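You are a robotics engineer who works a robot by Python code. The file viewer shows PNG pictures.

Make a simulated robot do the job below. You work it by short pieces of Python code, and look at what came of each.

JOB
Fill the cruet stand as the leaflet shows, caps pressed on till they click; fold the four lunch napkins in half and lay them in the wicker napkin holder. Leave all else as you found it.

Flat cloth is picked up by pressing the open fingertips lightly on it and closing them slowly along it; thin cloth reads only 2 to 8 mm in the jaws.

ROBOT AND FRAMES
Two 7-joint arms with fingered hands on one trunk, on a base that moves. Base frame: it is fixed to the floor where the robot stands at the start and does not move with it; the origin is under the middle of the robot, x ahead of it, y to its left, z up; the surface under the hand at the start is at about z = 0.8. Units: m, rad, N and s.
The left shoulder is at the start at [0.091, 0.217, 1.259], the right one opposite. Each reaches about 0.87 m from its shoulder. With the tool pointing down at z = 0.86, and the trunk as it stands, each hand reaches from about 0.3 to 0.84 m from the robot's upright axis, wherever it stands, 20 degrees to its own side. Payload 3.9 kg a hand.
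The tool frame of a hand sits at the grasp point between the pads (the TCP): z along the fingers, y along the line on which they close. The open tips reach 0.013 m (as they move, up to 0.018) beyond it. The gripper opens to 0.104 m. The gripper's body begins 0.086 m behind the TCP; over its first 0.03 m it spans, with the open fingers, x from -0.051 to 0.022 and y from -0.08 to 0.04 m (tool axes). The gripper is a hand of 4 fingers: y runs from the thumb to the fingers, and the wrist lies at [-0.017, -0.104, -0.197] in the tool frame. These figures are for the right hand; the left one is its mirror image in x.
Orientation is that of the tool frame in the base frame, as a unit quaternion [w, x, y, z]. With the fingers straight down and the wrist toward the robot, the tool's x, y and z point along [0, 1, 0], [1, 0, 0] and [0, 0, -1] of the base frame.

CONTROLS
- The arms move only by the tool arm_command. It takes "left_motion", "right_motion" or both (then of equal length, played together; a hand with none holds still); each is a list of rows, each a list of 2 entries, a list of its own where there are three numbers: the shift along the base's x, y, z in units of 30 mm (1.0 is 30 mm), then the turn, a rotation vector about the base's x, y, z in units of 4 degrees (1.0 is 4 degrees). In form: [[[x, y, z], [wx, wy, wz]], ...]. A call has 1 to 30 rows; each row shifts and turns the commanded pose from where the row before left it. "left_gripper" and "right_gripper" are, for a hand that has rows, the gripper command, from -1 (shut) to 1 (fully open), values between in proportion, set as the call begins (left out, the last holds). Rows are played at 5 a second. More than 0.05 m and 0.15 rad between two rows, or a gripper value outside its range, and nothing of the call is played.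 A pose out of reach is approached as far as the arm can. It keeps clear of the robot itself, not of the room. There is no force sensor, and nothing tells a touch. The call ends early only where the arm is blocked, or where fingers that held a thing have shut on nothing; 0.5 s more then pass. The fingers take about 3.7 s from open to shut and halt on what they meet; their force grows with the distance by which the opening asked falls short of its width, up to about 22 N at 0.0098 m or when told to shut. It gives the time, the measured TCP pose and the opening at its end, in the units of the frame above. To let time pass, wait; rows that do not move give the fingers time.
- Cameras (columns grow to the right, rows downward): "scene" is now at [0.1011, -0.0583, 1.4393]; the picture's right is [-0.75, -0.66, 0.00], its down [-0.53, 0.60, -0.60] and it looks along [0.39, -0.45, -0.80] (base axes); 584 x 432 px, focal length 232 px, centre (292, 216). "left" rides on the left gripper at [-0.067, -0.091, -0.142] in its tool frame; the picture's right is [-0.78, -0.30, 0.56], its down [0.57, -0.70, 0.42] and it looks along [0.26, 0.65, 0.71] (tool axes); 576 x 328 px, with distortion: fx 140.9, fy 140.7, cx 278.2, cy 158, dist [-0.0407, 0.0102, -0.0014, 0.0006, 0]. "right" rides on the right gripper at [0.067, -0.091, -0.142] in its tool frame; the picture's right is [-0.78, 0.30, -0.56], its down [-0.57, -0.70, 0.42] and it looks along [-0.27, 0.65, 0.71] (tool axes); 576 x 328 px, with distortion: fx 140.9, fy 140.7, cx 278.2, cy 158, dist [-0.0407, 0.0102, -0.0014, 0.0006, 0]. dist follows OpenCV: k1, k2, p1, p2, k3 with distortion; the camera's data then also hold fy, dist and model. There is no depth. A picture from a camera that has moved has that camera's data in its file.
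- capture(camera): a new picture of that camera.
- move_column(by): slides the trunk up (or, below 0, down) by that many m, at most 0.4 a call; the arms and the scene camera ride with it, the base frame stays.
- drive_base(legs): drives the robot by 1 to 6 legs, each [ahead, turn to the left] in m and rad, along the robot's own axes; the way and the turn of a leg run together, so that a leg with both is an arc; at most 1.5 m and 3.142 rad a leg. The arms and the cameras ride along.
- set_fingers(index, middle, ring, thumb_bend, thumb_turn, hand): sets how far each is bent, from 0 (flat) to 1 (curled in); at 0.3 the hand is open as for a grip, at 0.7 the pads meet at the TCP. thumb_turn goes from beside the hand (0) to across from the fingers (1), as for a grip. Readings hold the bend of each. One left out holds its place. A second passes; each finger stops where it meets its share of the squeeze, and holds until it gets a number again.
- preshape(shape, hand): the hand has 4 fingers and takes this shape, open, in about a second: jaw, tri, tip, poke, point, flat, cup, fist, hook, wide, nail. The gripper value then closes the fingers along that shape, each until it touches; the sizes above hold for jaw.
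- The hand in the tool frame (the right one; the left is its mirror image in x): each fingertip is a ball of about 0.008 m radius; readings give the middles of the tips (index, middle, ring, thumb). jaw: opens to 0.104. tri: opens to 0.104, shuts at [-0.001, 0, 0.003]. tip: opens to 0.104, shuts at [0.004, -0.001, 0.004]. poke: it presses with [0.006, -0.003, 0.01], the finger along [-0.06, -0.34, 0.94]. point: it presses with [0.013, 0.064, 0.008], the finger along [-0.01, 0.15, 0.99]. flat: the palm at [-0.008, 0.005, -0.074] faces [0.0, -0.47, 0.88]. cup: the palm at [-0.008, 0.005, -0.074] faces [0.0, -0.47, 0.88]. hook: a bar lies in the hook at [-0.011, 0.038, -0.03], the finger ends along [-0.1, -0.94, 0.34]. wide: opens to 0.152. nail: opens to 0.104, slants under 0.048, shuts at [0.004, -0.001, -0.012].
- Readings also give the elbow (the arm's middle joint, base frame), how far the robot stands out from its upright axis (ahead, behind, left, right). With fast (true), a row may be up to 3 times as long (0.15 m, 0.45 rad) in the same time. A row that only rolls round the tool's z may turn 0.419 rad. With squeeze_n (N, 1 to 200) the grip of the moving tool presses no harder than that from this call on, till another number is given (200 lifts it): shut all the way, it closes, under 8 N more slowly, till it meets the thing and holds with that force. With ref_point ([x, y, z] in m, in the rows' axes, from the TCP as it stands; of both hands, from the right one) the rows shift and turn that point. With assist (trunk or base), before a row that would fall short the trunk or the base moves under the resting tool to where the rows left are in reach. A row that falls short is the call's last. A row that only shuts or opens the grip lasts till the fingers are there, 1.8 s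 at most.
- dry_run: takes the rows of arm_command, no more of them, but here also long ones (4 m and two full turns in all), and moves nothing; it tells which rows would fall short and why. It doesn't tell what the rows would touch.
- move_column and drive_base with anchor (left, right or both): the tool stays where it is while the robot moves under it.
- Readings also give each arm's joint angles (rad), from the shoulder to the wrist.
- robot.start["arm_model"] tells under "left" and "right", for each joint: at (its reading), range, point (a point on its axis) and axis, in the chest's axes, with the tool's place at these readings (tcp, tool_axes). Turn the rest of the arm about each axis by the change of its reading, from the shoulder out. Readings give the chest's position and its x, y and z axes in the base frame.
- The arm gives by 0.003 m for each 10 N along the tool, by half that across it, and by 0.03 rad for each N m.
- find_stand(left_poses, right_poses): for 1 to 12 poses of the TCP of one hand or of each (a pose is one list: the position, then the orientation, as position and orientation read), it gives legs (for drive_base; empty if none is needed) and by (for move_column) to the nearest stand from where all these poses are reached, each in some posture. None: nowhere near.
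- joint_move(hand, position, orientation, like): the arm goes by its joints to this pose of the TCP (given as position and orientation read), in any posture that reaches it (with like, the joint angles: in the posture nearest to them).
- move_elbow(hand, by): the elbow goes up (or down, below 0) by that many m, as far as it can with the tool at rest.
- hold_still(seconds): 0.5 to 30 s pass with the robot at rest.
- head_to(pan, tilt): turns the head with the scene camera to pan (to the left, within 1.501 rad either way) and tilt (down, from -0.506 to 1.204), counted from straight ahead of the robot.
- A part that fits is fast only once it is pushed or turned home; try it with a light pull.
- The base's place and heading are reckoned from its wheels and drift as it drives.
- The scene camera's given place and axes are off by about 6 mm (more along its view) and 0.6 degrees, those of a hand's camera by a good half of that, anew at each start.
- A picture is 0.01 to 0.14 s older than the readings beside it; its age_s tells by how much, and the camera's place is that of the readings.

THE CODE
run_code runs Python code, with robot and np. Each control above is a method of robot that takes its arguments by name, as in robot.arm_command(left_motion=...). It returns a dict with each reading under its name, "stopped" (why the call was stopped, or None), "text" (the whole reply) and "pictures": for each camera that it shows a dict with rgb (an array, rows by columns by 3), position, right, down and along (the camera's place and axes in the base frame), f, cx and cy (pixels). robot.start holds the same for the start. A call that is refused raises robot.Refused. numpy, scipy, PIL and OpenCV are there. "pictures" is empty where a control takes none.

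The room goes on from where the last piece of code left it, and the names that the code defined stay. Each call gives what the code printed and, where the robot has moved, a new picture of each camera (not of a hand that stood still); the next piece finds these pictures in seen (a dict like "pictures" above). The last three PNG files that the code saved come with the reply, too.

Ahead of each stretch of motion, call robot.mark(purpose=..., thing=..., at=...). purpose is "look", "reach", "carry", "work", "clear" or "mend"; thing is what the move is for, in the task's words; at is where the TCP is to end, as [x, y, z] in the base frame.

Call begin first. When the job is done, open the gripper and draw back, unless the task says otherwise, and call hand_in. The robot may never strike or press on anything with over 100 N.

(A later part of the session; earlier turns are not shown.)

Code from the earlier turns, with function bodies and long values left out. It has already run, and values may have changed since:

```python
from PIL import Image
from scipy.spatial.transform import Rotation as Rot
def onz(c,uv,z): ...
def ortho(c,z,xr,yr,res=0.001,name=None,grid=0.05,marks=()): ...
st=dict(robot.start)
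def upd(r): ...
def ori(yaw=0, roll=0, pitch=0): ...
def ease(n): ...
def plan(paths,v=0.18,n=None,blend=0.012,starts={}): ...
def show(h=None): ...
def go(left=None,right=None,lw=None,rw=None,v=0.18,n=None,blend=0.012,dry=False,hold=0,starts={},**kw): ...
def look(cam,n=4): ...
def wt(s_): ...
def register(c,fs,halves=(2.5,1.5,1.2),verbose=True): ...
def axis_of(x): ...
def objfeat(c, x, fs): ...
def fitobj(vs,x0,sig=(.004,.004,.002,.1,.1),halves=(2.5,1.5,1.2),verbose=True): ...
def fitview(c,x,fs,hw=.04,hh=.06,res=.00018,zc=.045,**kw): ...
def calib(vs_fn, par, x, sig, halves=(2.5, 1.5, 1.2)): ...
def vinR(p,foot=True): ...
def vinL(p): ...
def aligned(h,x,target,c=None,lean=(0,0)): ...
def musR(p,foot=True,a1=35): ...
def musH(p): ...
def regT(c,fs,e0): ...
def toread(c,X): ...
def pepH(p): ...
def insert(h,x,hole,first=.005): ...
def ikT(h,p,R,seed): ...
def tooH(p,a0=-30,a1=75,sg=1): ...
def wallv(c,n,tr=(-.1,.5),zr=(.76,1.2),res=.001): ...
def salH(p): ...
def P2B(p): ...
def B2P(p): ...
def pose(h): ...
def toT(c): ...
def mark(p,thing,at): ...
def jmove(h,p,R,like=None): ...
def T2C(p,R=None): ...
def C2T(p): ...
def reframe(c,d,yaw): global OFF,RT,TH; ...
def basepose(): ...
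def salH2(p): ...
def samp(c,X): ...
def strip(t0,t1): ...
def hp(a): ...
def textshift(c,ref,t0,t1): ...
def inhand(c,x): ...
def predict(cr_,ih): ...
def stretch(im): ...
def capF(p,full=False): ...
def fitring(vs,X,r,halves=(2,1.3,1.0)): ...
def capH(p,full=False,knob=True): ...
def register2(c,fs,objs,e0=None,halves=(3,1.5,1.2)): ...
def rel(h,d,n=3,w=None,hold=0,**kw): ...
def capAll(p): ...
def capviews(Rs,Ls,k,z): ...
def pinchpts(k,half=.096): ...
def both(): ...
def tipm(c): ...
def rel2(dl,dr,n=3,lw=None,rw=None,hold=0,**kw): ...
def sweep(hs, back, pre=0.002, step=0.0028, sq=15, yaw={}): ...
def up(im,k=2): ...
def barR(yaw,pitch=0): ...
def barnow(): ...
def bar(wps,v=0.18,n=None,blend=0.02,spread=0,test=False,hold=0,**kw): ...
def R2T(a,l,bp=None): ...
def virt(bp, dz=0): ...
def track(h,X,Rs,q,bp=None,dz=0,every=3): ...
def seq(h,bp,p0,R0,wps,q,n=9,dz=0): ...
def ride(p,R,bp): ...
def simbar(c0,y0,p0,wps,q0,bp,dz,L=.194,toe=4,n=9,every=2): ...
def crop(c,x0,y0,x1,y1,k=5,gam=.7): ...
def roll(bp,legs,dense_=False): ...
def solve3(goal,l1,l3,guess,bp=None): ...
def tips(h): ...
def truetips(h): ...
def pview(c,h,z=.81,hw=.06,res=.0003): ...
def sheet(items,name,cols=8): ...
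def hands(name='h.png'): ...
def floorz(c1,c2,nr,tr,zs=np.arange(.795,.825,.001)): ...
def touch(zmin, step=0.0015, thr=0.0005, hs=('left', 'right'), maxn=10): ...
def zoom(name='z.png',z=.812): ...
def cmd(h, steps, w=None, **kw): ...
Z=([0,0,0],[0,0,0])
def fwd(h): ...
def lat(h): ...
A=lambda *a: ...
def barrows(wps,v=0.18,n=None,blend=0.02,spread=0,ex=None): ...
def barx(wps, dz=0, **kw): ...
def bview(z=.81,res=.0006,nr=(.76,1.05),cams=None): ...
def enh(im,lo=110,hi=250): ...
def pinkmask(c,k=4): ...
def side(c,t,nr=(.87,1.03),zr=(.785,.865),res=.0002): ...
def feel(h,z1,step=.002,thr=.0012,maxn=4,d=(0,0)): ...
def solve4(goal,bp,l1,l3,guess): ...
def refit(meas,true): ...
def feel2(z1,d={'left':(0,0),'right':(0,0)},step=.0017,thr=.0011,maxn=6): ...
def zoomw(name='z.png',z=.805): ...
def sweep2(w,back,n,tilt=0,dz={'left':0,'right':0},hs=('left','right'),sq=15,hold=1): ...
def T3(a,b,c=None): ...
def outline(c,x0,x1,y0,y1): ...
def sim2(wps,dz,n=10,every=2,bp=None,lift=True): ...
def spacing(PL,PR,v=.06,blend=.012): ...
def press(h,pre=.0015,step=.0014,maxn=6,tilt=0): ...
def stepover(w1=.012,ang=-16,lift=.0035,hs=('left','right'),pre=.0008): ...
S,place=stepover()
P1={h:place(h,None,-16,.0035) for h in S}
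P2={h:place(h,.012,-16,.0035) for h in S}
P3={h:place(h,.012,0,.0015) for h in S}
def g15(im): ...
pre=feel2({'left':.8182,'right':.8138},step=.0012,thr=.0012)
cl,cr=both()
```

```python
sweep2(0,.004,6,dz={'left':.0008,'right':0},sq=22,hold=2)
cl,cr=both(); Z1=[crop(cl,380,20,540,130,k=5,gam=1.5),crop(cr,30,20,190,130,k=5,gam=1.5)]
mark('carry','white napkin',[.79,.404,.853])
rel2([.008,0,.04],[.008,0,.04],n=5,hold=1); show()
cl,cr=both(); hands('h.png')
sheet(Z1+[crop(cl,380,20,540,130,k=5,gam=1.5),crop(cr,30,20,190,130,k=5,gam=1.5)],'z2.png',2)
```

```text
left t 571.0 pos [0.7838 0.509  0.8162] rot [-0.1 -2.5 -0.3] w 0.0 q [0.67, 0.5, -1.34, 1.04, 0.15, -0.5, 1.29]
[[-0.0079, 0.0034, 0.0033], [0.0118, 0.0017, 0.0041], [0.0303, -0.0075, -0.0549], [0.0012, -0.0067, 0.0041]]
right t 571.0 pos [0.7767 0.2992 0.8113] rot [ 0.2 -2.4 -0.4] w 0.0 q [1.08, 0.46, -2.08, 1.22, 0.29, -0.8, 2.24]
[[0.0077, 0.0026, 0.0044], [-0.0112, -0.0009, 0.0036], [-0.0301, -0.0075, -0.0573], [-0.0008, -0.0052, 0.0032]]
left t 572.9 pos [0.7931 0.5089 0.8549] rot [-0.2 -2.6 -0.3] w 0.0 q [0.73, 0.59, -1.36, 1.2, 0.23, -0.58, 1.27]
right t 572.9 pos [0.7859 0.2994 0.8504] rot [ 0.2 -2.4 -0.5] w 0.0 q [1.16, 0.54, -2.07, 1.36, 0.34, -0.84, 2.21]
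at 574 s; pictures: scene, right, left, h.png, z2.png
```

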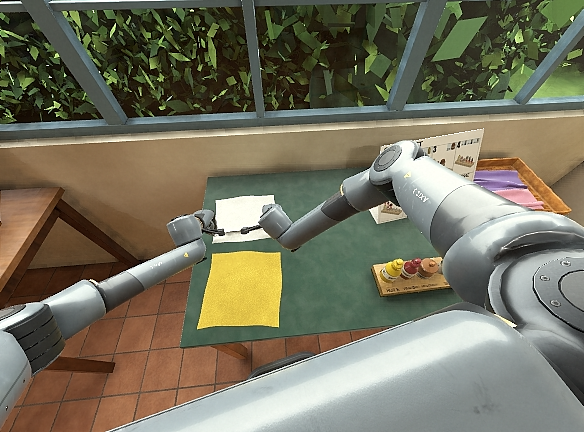

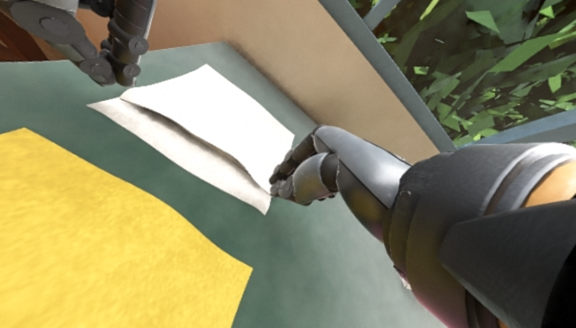

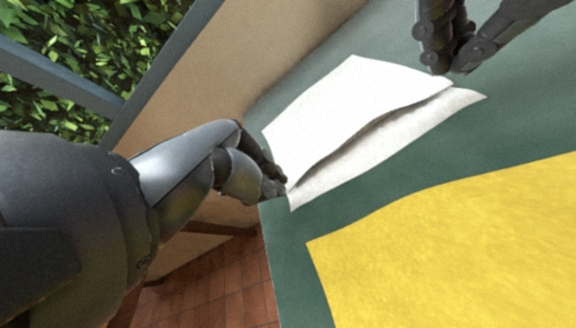

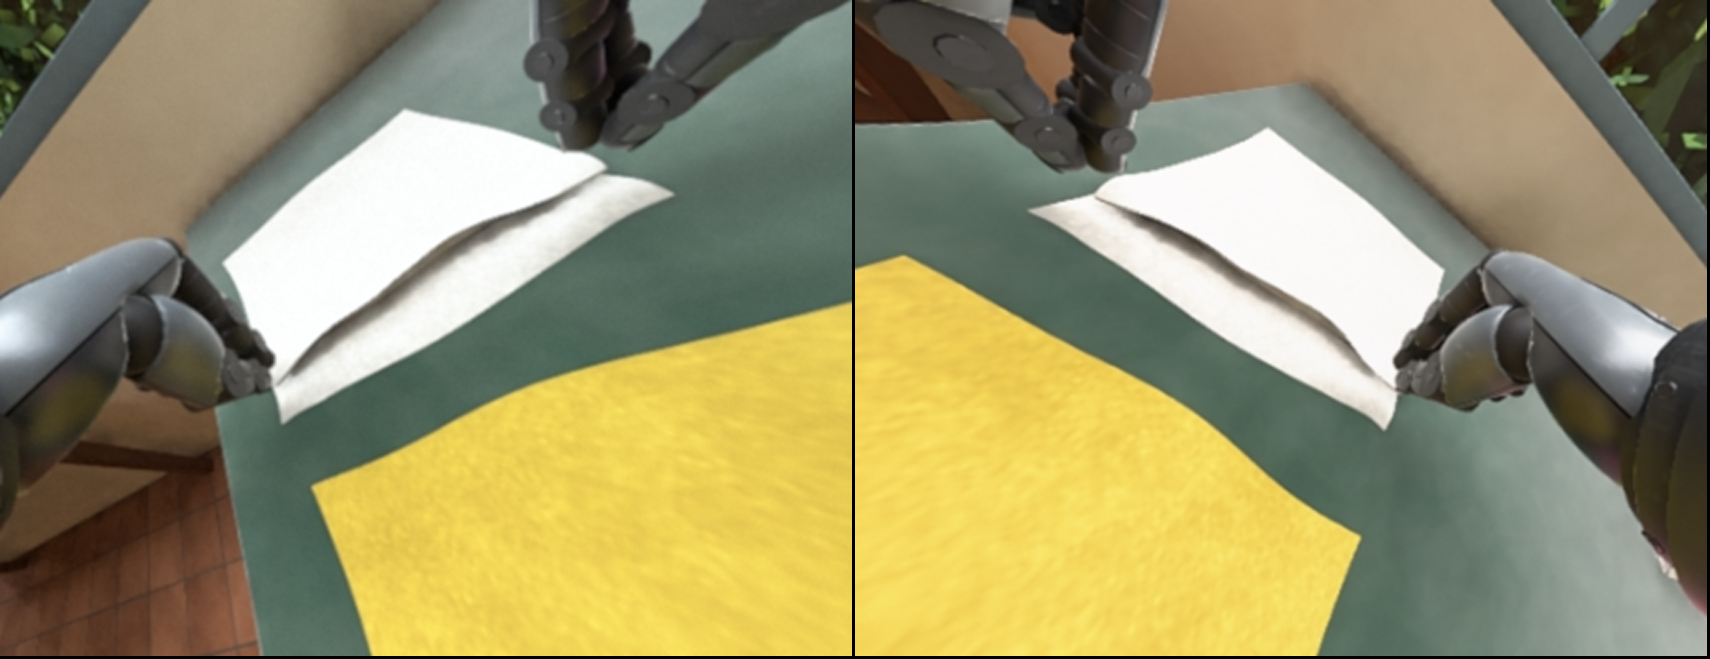

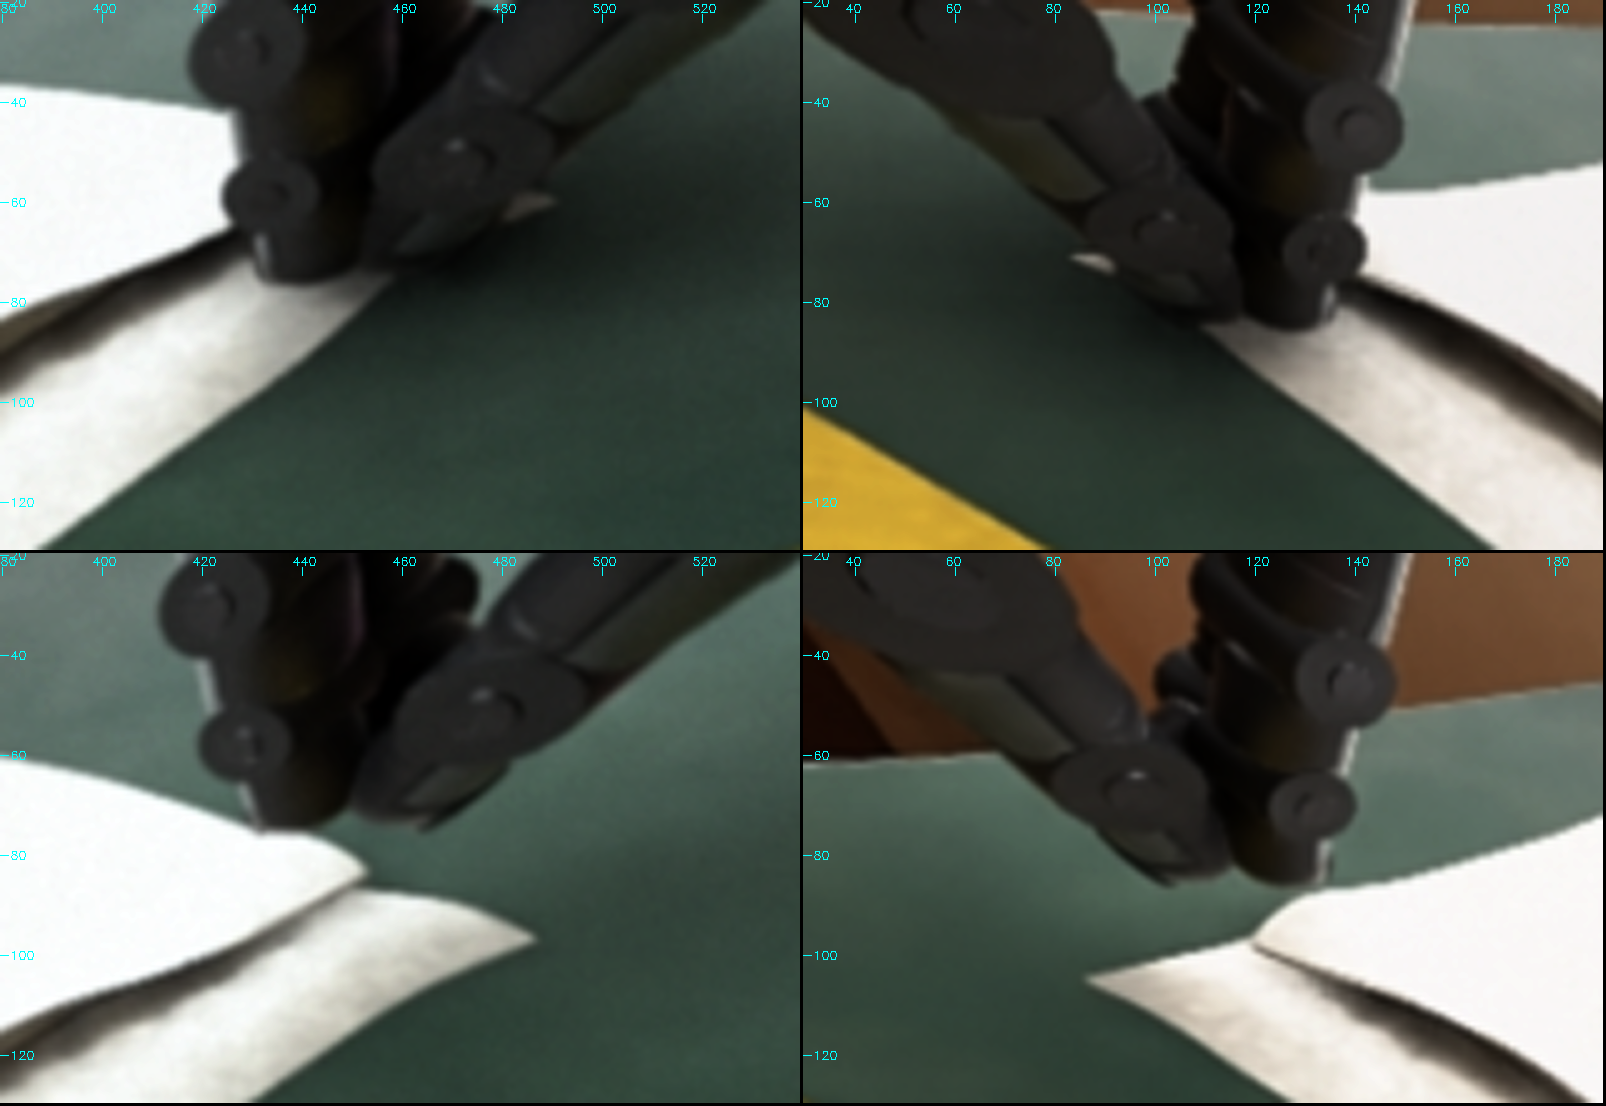

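```python
bp=roll(basepose(),[[-.245,0]]); print(bp)
q0={h:np.array(st[h+'_joint angles']) for h in('left','right')}
c=np.r_[R2T(.61,.012,bp),.853]; print(c)
q=simbar(c,0,-2,[([.56,.42,.815],-4,0),([.495,.425,.815],-2,0),([.42,.425,.87],-2,-30),([.37,.425,.80],-2,-50),([.41,.425,.80],-2,-50),([.47,.425,.95],-2,-35),([.50,.40,1.1],-2,-20),(np.r_[R2T(.59,-.1,bp),1.22],25,-15)],q0,bp,0,L=.21,toe=0,n=25,every=2)
```

```text
[-0.05727666  0.24326772  0.17428311]
[0.54140168 0.36086124 0.853     ]
l 0 tcp [0.541 0.466 0.853] e0.000 elb [0.15 0.63 1.2 ] wr [0.43 0.48 1.05] q [ 0.71  0.61 -1.36  1.23  0.22 -0.61  1.28] mg1.01
l 2 tcp [0.564 0.525 0.815] e0.000 elb [0.18 0.61 1.21] wr [0.46 0.55 1.01] q [ 0.8   0.53 -1.5   0.9   0.51 -0.33  1.06] mg0.86
l 4 tcp [0.491 0.53  0.821] e0.000 elb [0.1  0.66 1.19] wr [0.38 0.55 1.01] q [ 0.53  0.74 -1.27  1.28  0.05 -0.45  1.28] mg1.14
l 6 tcp [0.447 0.53  0.853] e0.000 elb [-0.03  0.63  1.14] wr [0.28 0.55 1.  ] q [ 0.01  0.62 -0.7   1.41 -0.75 -0.27  1.45] mg1.02
l 8 tcp [0.404 0.53  0.842] e0.000 elb [-0.08  0.45  1.1 ] wr [0.2  0.55 0.93] q [-0.3  -0.06 -0.03  1.31 -0.81  0.37  0.65] mg0.34
l 10 tcp [0.397 0.53  0.8  ] e0.000 elb [-0.03  0.44  1.09] wr [0.18 0.55 0.85] q [-0.14 -0.13  0.15  0.91 -0.58  0.8   0.3 ] mg0.28
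l 12 tcp [0.436 0.53  0.855] e0.000 elb [-0.05  0.44  1.1 ] wr [0.22 0.55 0.92] q [-0.21 -0.1   0.03  1.22 -0.71  0.47  0.51] mg0.30
l 14 tcp [0.464 0.53  0.926] e0.000 elb [-0.07  0.51  1.1 ] wr [0.26 0.55 1.02] q [-0.21  0.19 -0.26  1.53 -0.71  0.02  0.84] mg0.59
l 16 tcp [0.483 0.522 0.998] e0.000 elb [-0.04  0.62  1.13] wr [0.29 0.55 1.12] q [-0.06  0.57 -0.52  1.82 -0.34 -0.45  0.88] mg0.69
l 18 tcp [0.498 0.51  1.072] e0.000 elb [0.01 0.66 1.16] wr [0.33 0.53 1.21] q [ 0.14  0.74 -0.58  2.02  0.02 -0.82  0.8 ] mg0.49
l 20 tcp [0.502 0.469 1.128] e0.000 elb [0.06 0.65 1.16] wr [0.34 0.47 1.28] q [ 0.31  0.65 -0.63  2.1   0.02 -1.19  0.87] mg0.41
l 22 tcp [0.499 0.407 1.174] e0.000 elb [0.12 0.59 1.16] wr [0.34 0.38 1.33] q [ 0.5   0.44 -0.74  2.07 -0.11 -1.58  1.01] mg0.43
l 24 tcp [0.497 0.342 1.22 ] e0.000 elb [0.19 0.52 1.18] wr [0.35 0.29 1.38] q [ 0.72  0.2  -0.81  1.92 -0.2  -1.9   1.13] mg0.11
r 0 tcp [0.541 0.256 0.853] e0.000 elb [0.34 0.01 1.29] wr [0.43 0.24 1.05] q [ 1.17  0.55 -2.07  1.38  0.34 -0.84  2.2 ] mg0.50
r 2 tcp [0.55  0.315 0.815] e0.000 elb [0.32 0.08 1.25] wr [0.44 0.31 1.01] q [ 1.09  0.26 -2.04  1.01  0.54 -0.81  2.11] mg0.52
r 4 tcp [0.483 0.32  0.821] e0.000 elb [0.32 0.06 1.25] wr [0.37 0.31 1.01] q [ 1.09  0.34 -2.07  1.3   0.34 -1.    2.29] mg0.50
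r 6 tcp [0.44  0.32  0.853] e0.000 elb [0.31 0.06 1.24] wr [0.27 0.31 1.  ] q [ 1.06  0.31 -2.15  1.45  0.07 -1.41  2.5 ] mg0.42
r 8 tcp [0.396 0.32  0.842] e0.000 elb [0.27 0.09 1.19] wr [0.19 0.31 0.93] q [ 0.9   0.13 -2.29  1.25 -0.08 -1.7   2.63] mg0.28
r 10 tcp [0.39 0.32 0.8 ] e0.000 elb [0.19 0.12 1.14] wr [0.17 0.31 0.85] q [ 0.64 -0.11 -2.47  0.68 -0.11 -1.67  2.74] mg0.09
r 12 tcp [0.428 0.32  0.855] e0.000 elb [0.27 0.1  1.19] wr [0.22 0.31 0.92] q [ 0.91  0.1  -2.31  1.16 -0.1  -1.72  2.65] mg0.25
r 14 tcp [0.457 0.32  0.926] e0.000 elb [0.32 0.06 1.25] wr [0.25 0.31 1.02] q [ 1.12  0.32 -2.18  1.54 -0.05 -1.69  2.54] mg0.32
r 16 tcp [0.476 0.312 0.998] e0.000 elb [0.35 0.02 1.32] wr [0.29 0.3  1.12] q [ 1.28  0.53 -2.07  1.83  0.05 -1.62  2.41] mg0.38
r 18 tcp [0.491 0.3   1.072] e0.000 elb [ 0.35 -0.02  1.38] wr [0.32 0.29 1.21] q [ 1.41  0.74 -1.94  2.05  0.23 -1.53  2.27] mg0.46
r 20 tcp [0.518 0.259 1.129] e0.000 elb [ 0.33 -0.08  1.43] wr [0.36 0.23 1.28] q [ 1.5   1.03 -1.91  2.19  0.28 -1.28  2.07] mg0.32
r 22 tcp [0.552 0.204 1.175] e0.000 elb [ 0.28 -0.15  1.47] wr [0.4  0.15 1.33] q [ 1.58  1.34 -1.92  2.22  0.32 -0.89  1.81] mg0.29
r 24 tcp [0.585 0.152 1.22 ] e0.000 elb [ 0.24 -0.18  1.49] wr [0.46 0.07 1.38] q [ 1.73  1.53 -1.98  2.15  0.6  -0.52  1.4 ] mg0.36
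at 574 s; pictures: none, as the robot has not moved
```

```python
mark('reach','yellow napkin',[.565,.42,.815])
r=upd(robot.drive_base(legs=[[-.25,0]])); print(basepose())
go(left=[([.578,.508,.845],ori(-5,0,-.3))],right=[([.556,.325,.841],ori(-5,0,-.3))],lw=.075,rw=.075,v=.08,hold=2,squeeze_n=15)
cl,cr=both(); cs=look('scene',3); hands('h.png')
sheet([ortho(c,.802,(.38,.78),(.24,.62),.0007,grid=.05) for c in(cs,cl,cr)],'o.png',3)
```

```text
[-0.06742296  0.24159344  0.17128311]
left t 578.1 pos [0.5777 0.5079 0.8459] rot [-0.2 -0.1 -4.9] w 0.0744 q [0.86, 0.55, -1.48, 0.96, 0.61, -0.39, 0.99]
right t 578.1 pos [0.556  0.3254 0.8417] rot [-0.1 -0.5 -4.8] w 0.0748 q [1.15, 0.26, -2.02, 1.04, 0.6, -0.84, 2.07]
at 578 s; pictures: scene, right, left, h.png, o.png
```

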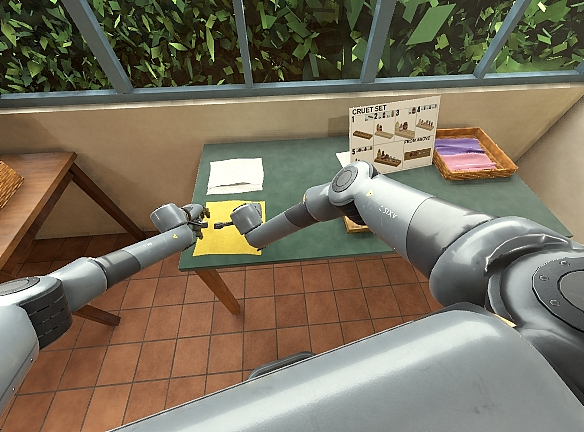

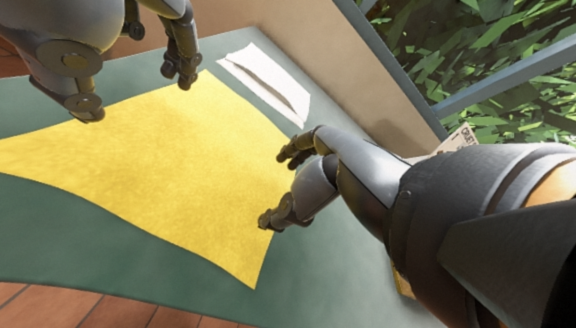

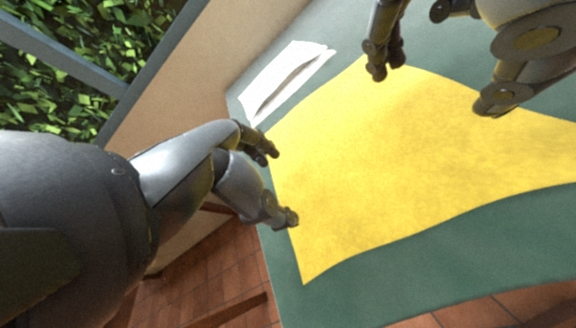

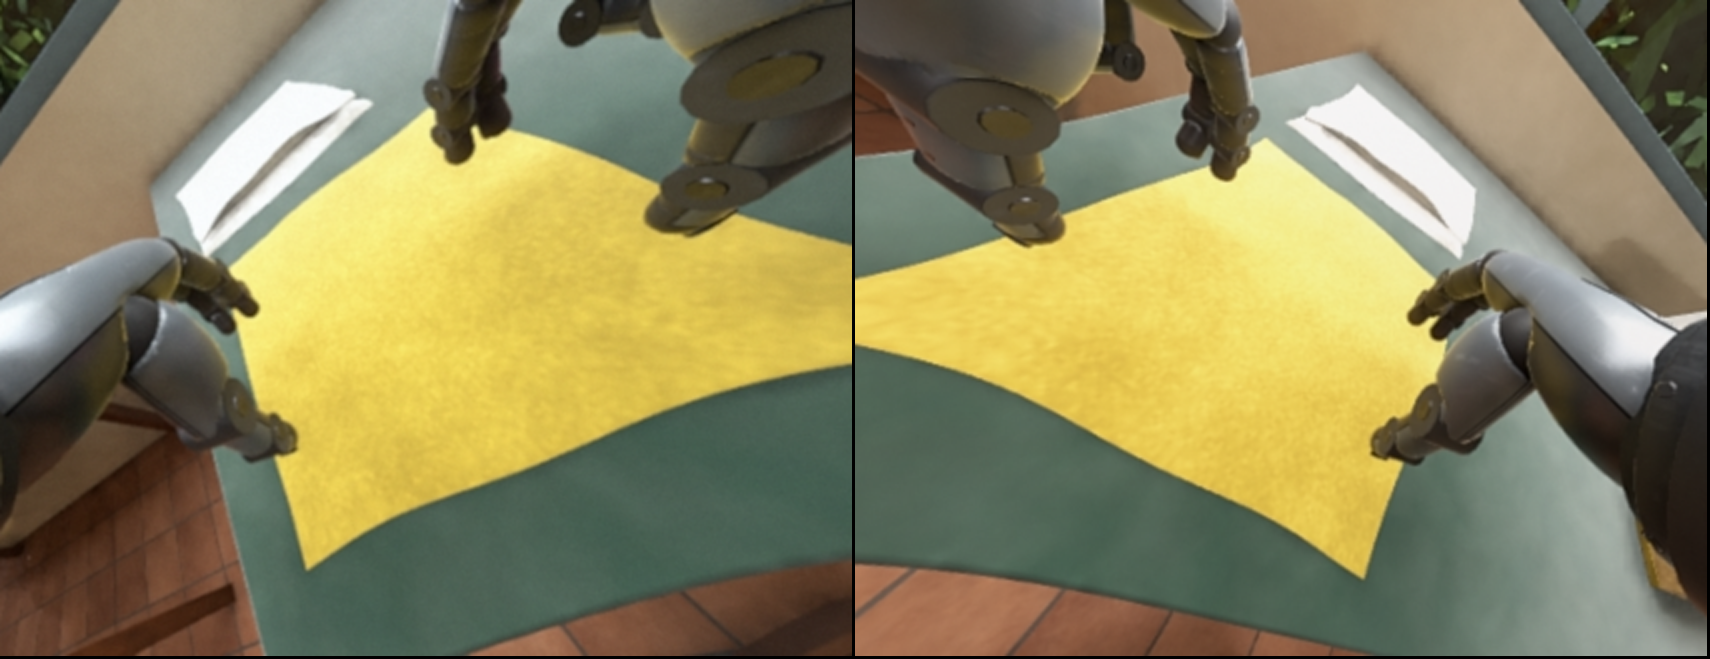

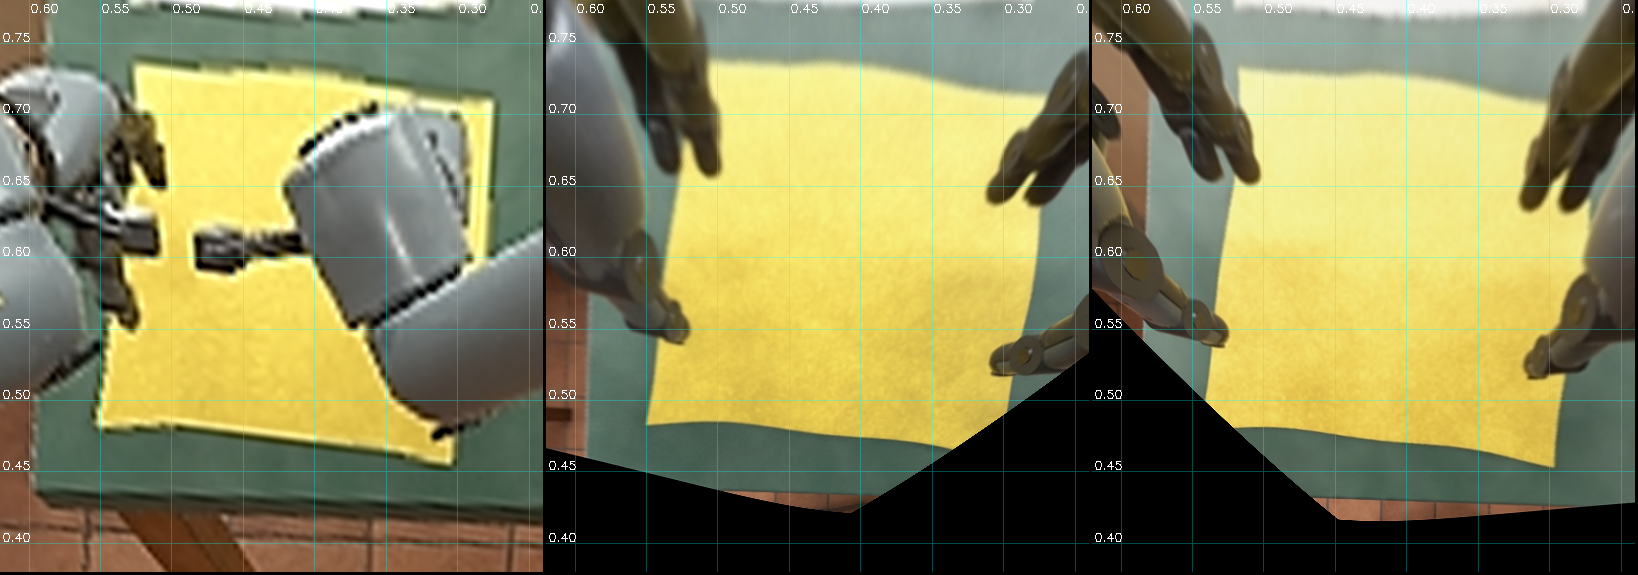

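```python
rel2([0,0,.822-pose('left')[0][2]],[0,0,.818-pose('right')[0][2]],n=3)
pre=feel2({'left':.8175,'right':.8130},step=.0014,thr=.0012); print(pre); print(tips('left')[[0,1,3],2],tips('right')[[0,1,3],2])
mark('work','yellow napkin',[.497,.417,.813])
def slide(dl,dr,yaw,n,dz=(0,0)):
    u=np.diff(ease(n)); a={}
    for h,d,z in(('left',dl,dz[0]),('right',dr,dz[1])): a.update(cmd(h,[(np.array([d[0],d[1],z])*k,np.array([0,0,yaw*k])) for k in u]+[Z]))
    upd(robot.arm_command(**a)); show()
slide((-.077,.001),(-.062,0),4.6,8)
cl,cr=both(); cs=look('scene',3); hands('h.png')
sheet([ortho(c,.802,(.34,.72),(.24,.62),.0007,grid=.05) for c in(cs,cl,cr)],'o.png',3)
```

```text
start {'left': np.float64(0.8175), 'right': np.float64(0.8128)}
 left 0.8154 held -0.0007 right 0.8117 held 0.0002
 left 0.8149 held 0.0002 right 0.8106 held 0.0005
 left 0.8144 held 0.0011 right 0.8099 held 0.0012
 left 0.8140 held 0.0021 right 0.8098 held 0.0025
{'left': np.float64(0.0021), 'right': np.float64(0.0025)}
[0.80988353 0.81012571 0.81063971] [0.8059973  0.80631512 0.80657932]
left t 584.5 pos [0.5036 0.5079 0.8152] rot [ 0.1 -0.6 -0.8] w 0.0592 q [0.62, 0.65, -1.32, 1.19, 0.18, -0.5, 1.24]
right t 584.5 pos [0.4961 0.3247 0.8103] rot [ 0.2 -0.4 -0.4] w 0.0748 q [1.09, 0.29, -2.07, 1.17, 0.42, -0.87, 2.2]
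at 585 s; pictures: scene, right, left, h.png, o.png
```

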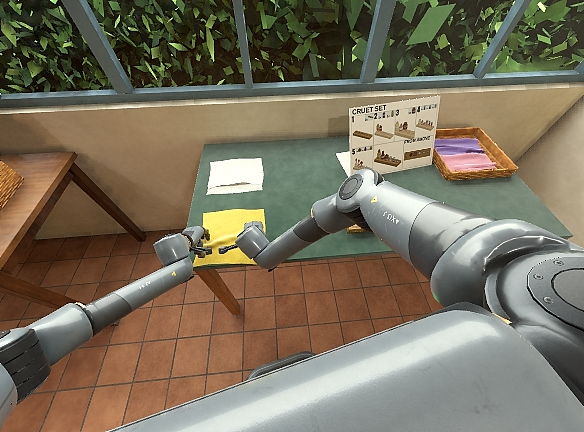

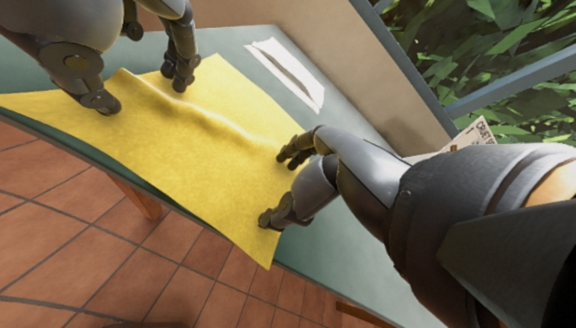

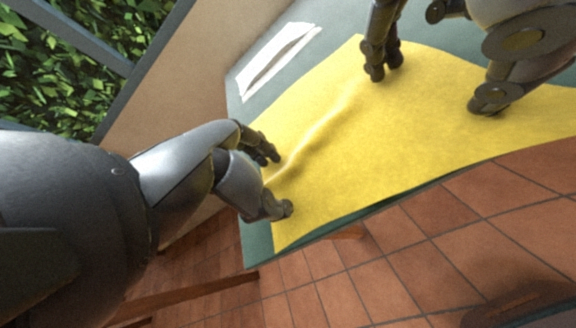

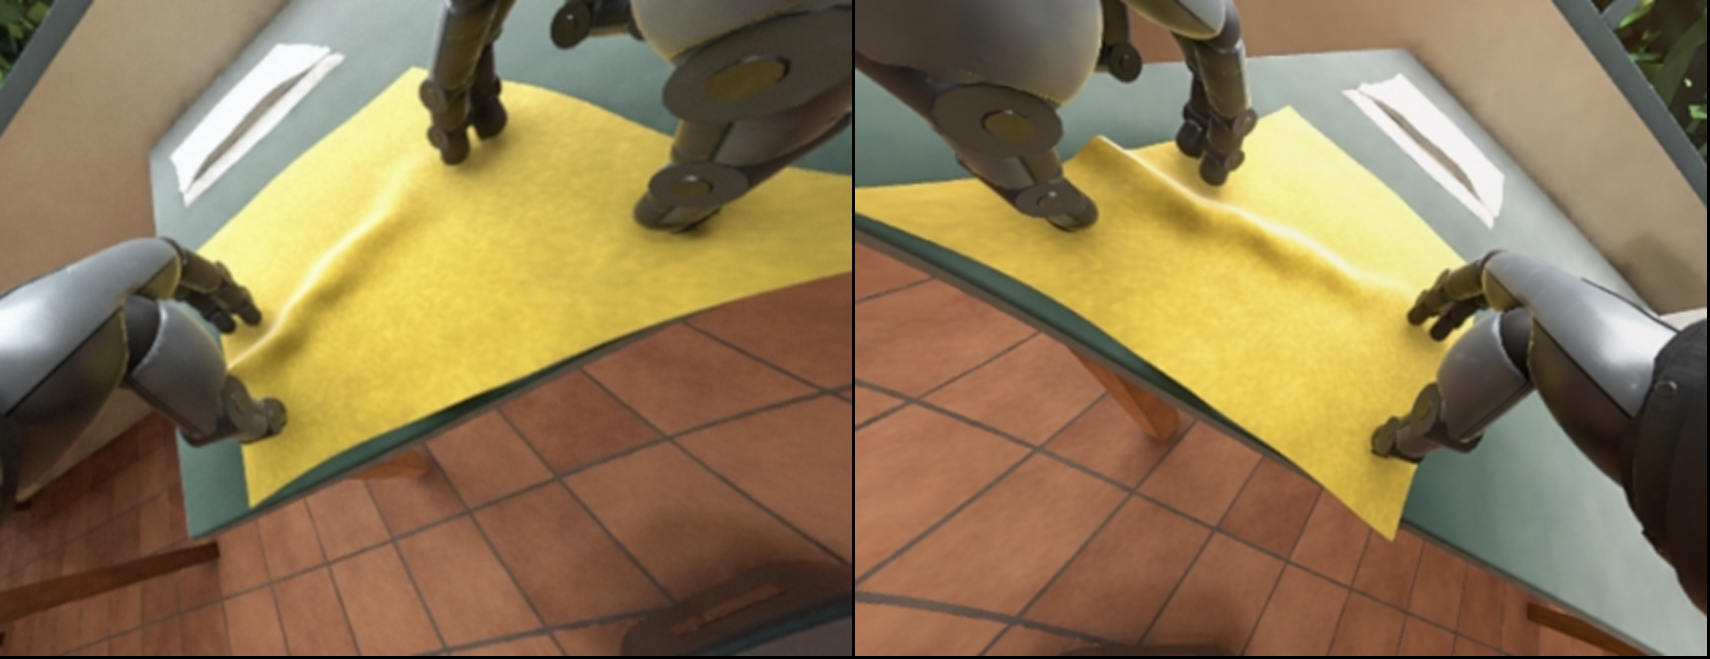

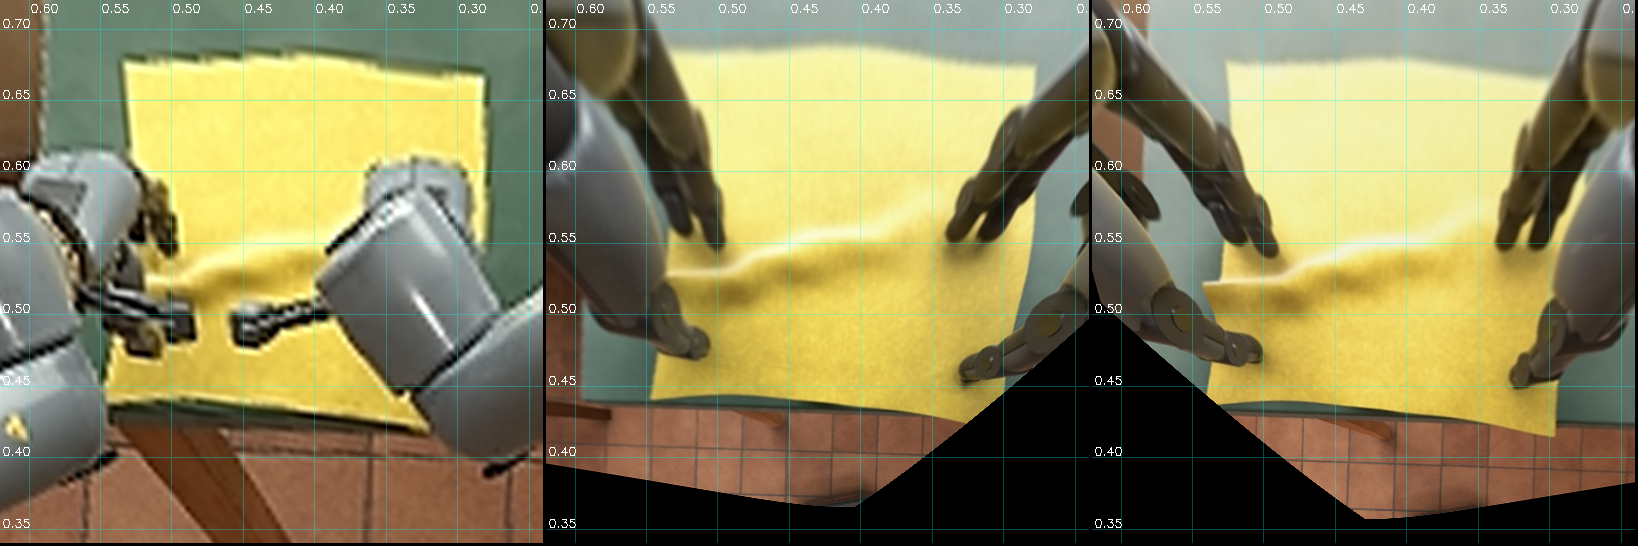

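```python
mark('work','yellow napkin',[.453,.417,.813])
slide((-.054,0),(-.038,0),0,7,dz=(.0007,.0005))
cl,cr=both(); cs=look('scene',3); hands('h.png')
sheet([ortho(c,.802,(.34,.72),(.24,.62),.0007,grid=.05) for c in(cs,cl,cr)],'o.png',3)
```

```text
left t 586.6 pos [0.4483 0.5085 0.8156] rot [ 0.2 -1.  -0.6] w 0.0744 q [0.47, 0.76, -1.26, 1.4, 0.02, -0.56, 1.31]
right t 586.6 pos [0.4573 0.3243 0.8096] rot [ 0.1 -1.1 -0.2] w 0.0776 q [1.08, 0.32, -2.08, 1.3, 0.35, -0.98, 2.28]
at 587 s; pictures: scene, right, left, h.png, o.png
```

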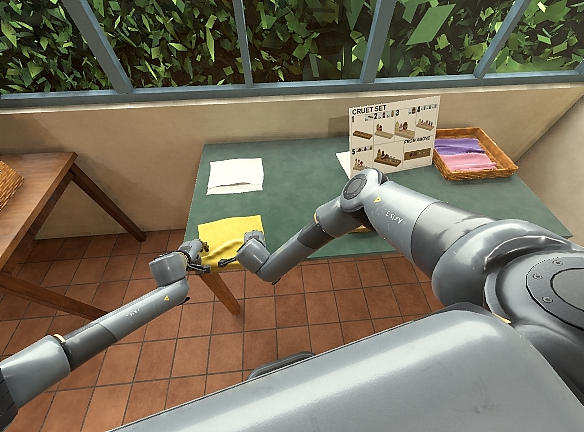

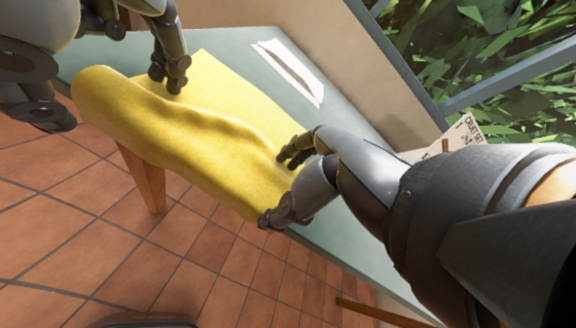

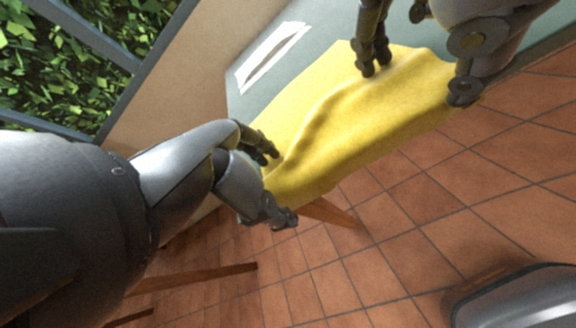

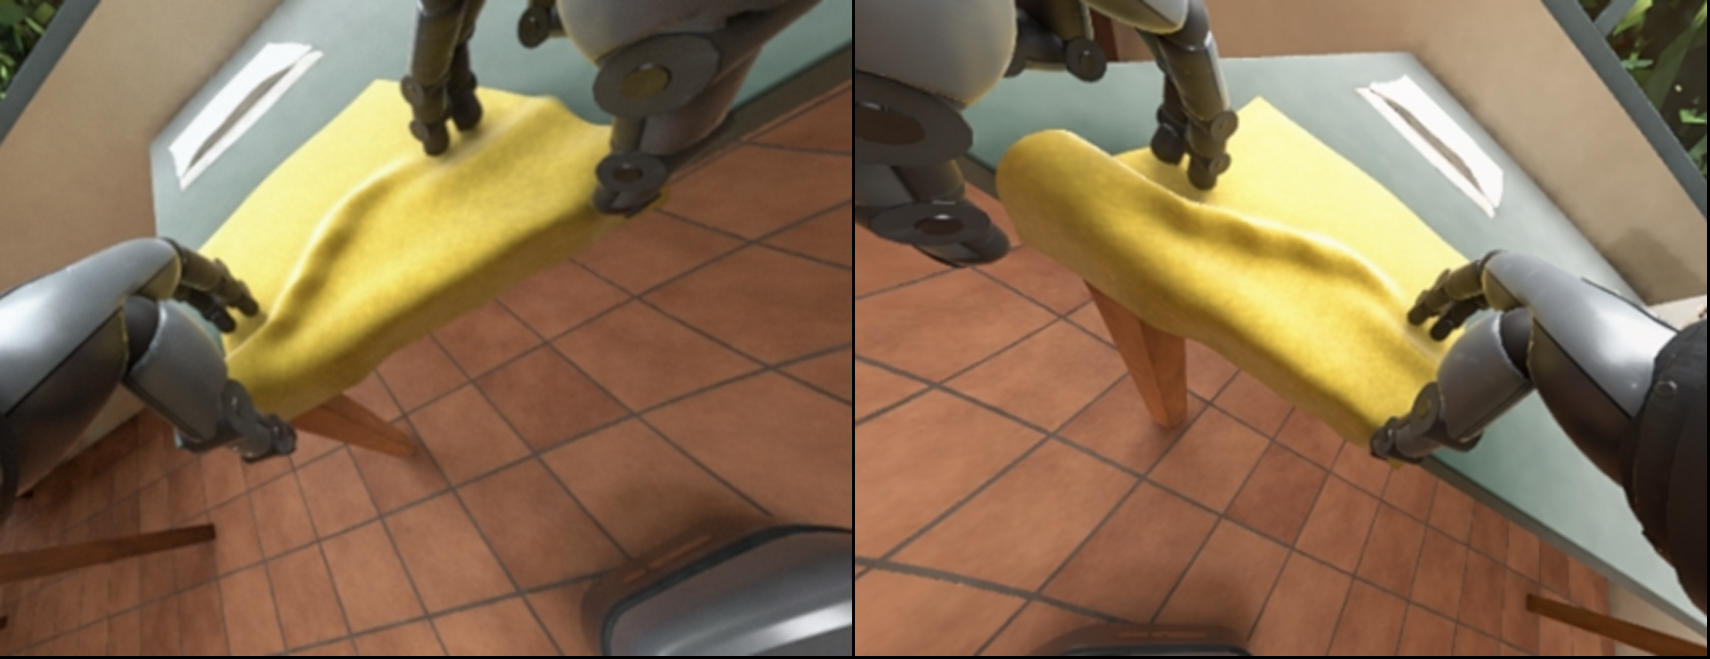

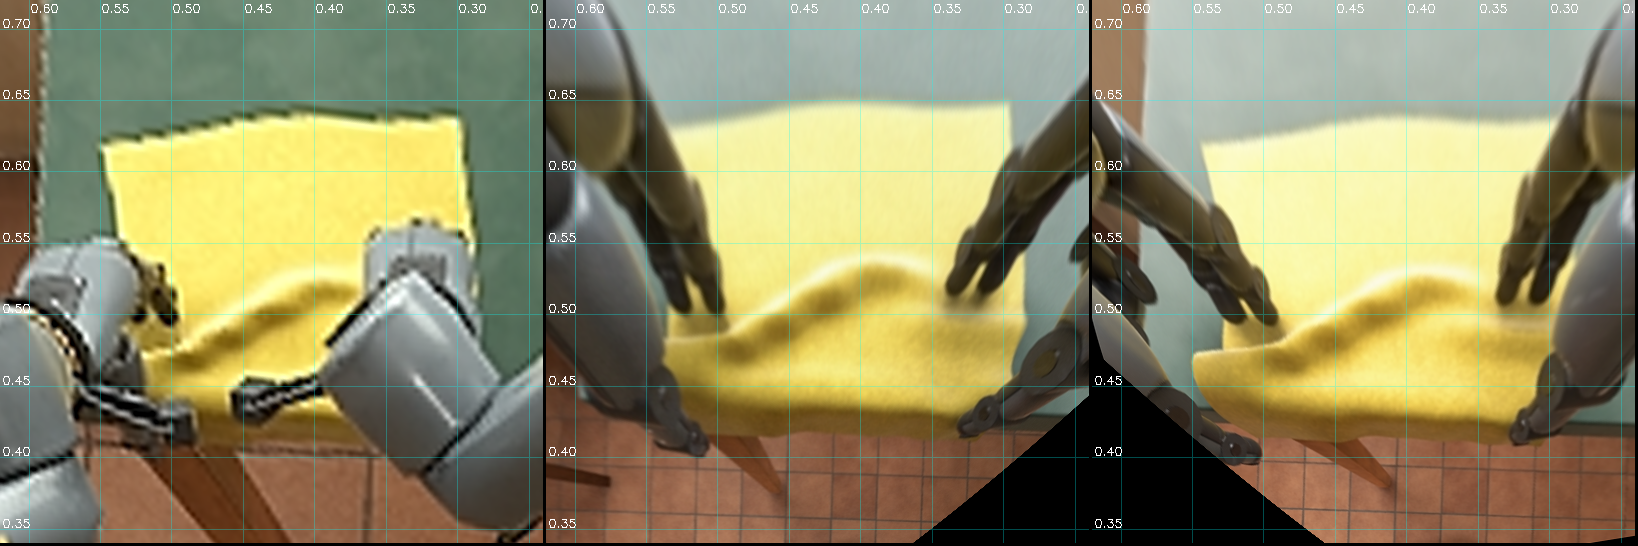

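```python
mark('reach','yellow napkin',[.378,.421,.81])
PL=[([.445,.512,.85],ori(-1,0,-5)),([.40,.526,.845],ori(-2,0,-28)),([.382,.530,.815],ori(-2,0,-38))]
PR=[([.452,.322,.845],ori(-1,0,-5)),([.395,.316,.84],ori(-2,0,-28)),([.374,.313,.810],ori(-2,0,-38))]
rows=plan({'left':PL,'right':PR},.12,None,.015,{}); d=robot.dry_run(left_motion=rows['left'],right_motion=rows['right']); print(d['text'][:600])
go(left=PL,right=PR,lw=.05,rw=.05,v=.12,blend=.015,hold=1); print(st['left_elbow'],st['right_elbow'],st['chest position'])
cl,cr=both(); cs=look('scene',3); hands('h.png'); Image.fromarray(crop(cs,165,200,285,290,k=7,gam=1)).save('s.png')
```

```text
every row is in reach
left fingertips at the last pose, as now bent (base frame): [[0.598, 0.314, 0.836], [0.608, 0.334, 0.836], [0.546, 0.384, 0.85], [0.536, 0.355, 0.782]]
right fingertips at the last pose, as now bent (base frame): [[0.514, 0.138, 0.832], [0.505, 0.118, 0.832], [0.428, 0.134, 0.847], [0.443, 0.16, 0.777]]
left t 589.8 pos [0.3809 0.5299 0.8119] rot [ -1.  -37.4  -1.8] w 0.0492 q [0.01, 0.72, -0.84, 1.19, -2.05, -0.57, 2.88]
right t 589.8 pos [0.3728 0.3136 0.8088] rot [ -0.6 -37.2  -2. ] w 0.0504 q [0.68, 0.14, -2.13, 1.08, -0.34, -1.61, 2.54]
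[0.2301, 0.616, 1.152] [0.2331, -0.0209, 1.1481] [0.0462, 0.2531, 1.3839]
at 590 s; pictures: scene, right, left, h.png, s.png
```

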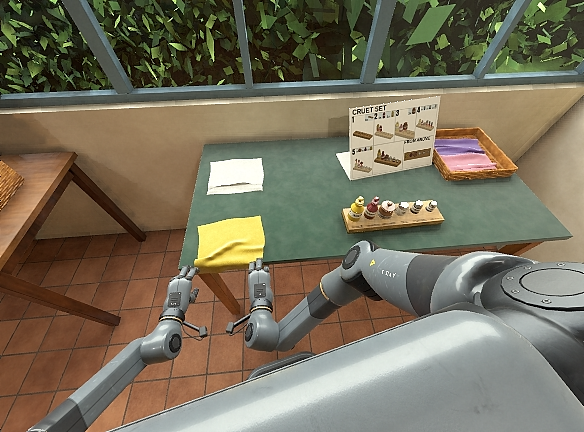

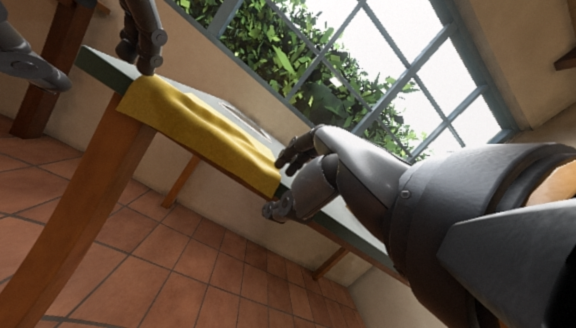

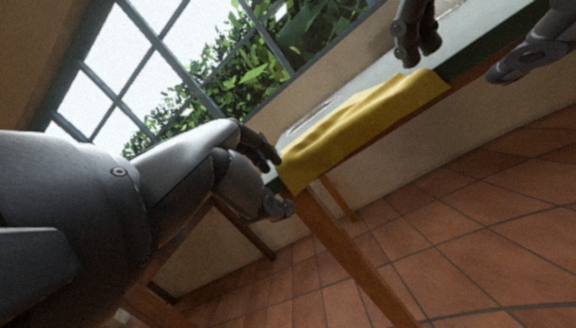

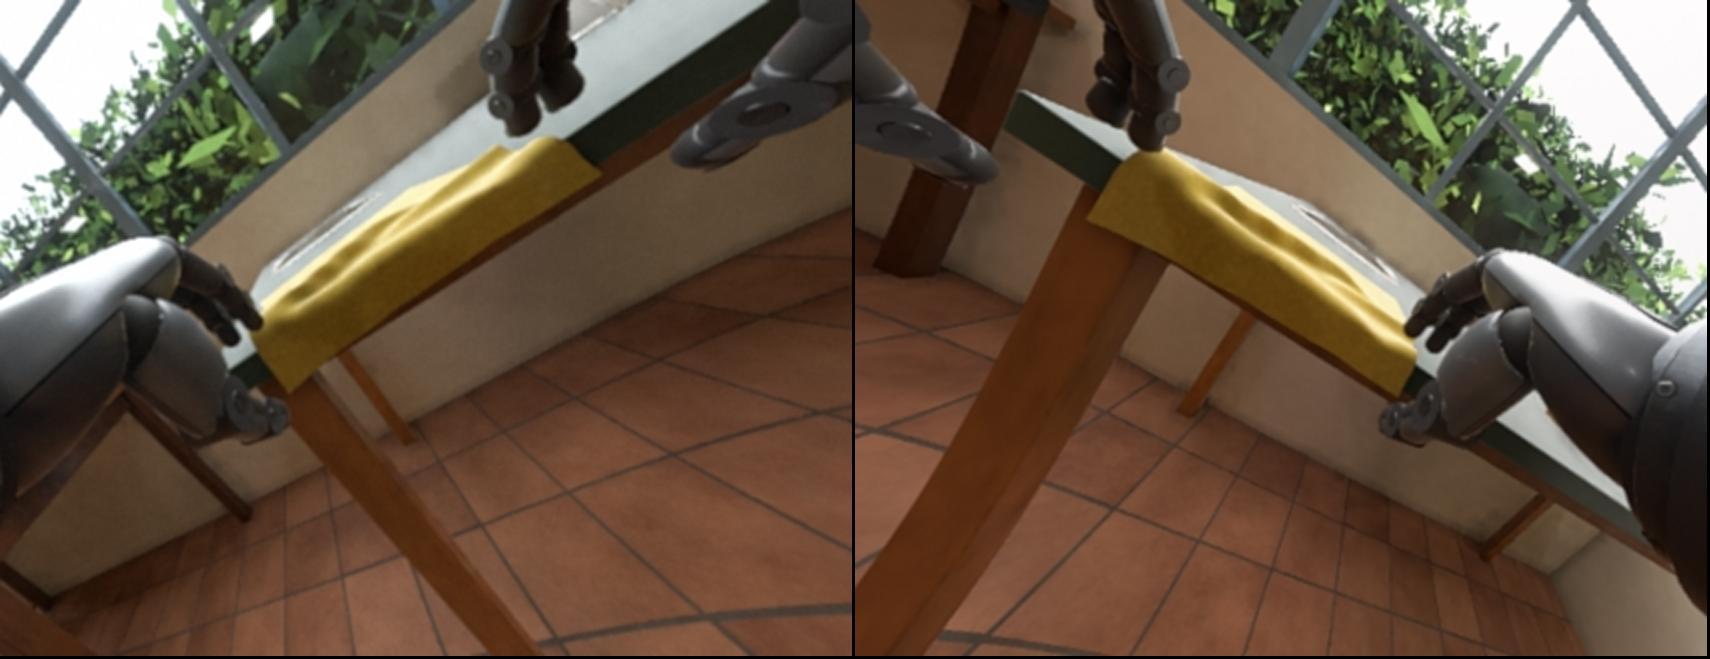

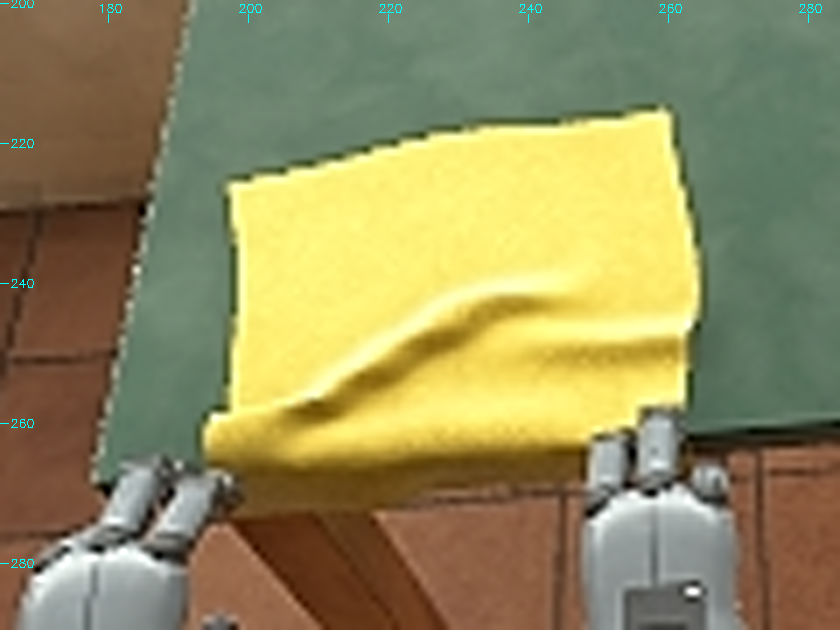

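```python
T3((295.5,197),(116,108.5)); T3((451.5,87),(272,199))
def atz(c,uv,z): return onz(c,np.array(uv,float),z).round(4)
print('table top edge: cl',[atz(cl,u,.8015) for u in((436,69),(470,45),(268,185))],'cr',[atz(cr,u,.8015) for u in((84,45),(130,77),(283,182),(330,219))])
sheet([crop(cl,255,140,345,230,k=6,gam=.55),crop(cr,70,30,180,140,k=5,gam=.55),crop(cl,400,40,500,130,k=6,gam=.55),crop(cr,230,140,320,230,k=6,gam=.55)],'z2.png',2)
print(tips('left'),tips('right'))
```

```text
[0.4397 0.5431 0.7535] [[np.float64(0.2), np.float64(0.3)], [np.float64(0.4), np.float64(-0.3)]]
[0.4539 0.2674 0.7566] [[np.float64(1.1), np.float64(0.8)], [np.float64(0.4), np.float64(-0.8)]]
table top edge: cl [array([0.4283, 0.2969, 0.8015]), array([0.4293, 0.2598, 0.8015]), array([0.4362, 0.5653, 0.8015])] cr [array([0.4428, 0.5989, 0.8015]), array([0.4406, 0.5459, 0.8015]), array([0.439 , 0.2799, 0.8015]), array([0.41  , 0.1709, 0.8015])]
[[0.4094949  0.51878434 0.83002056]
 [0.40970775 0.54048056 0.82845564]
 [0.34354638 0.56124631 0.85031991]
 [0.35626545 0.53059043 0.78926934]] [[0.40270643 0.32337624 0.8254514 ]
 [0.40083279 0.30142978 0.82534076]
 [0.33368683 0.28459797 0.84780674]
 [0.34736029 0.31375007 0.78603019]]
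at 590 s; pictures: z2.png
```

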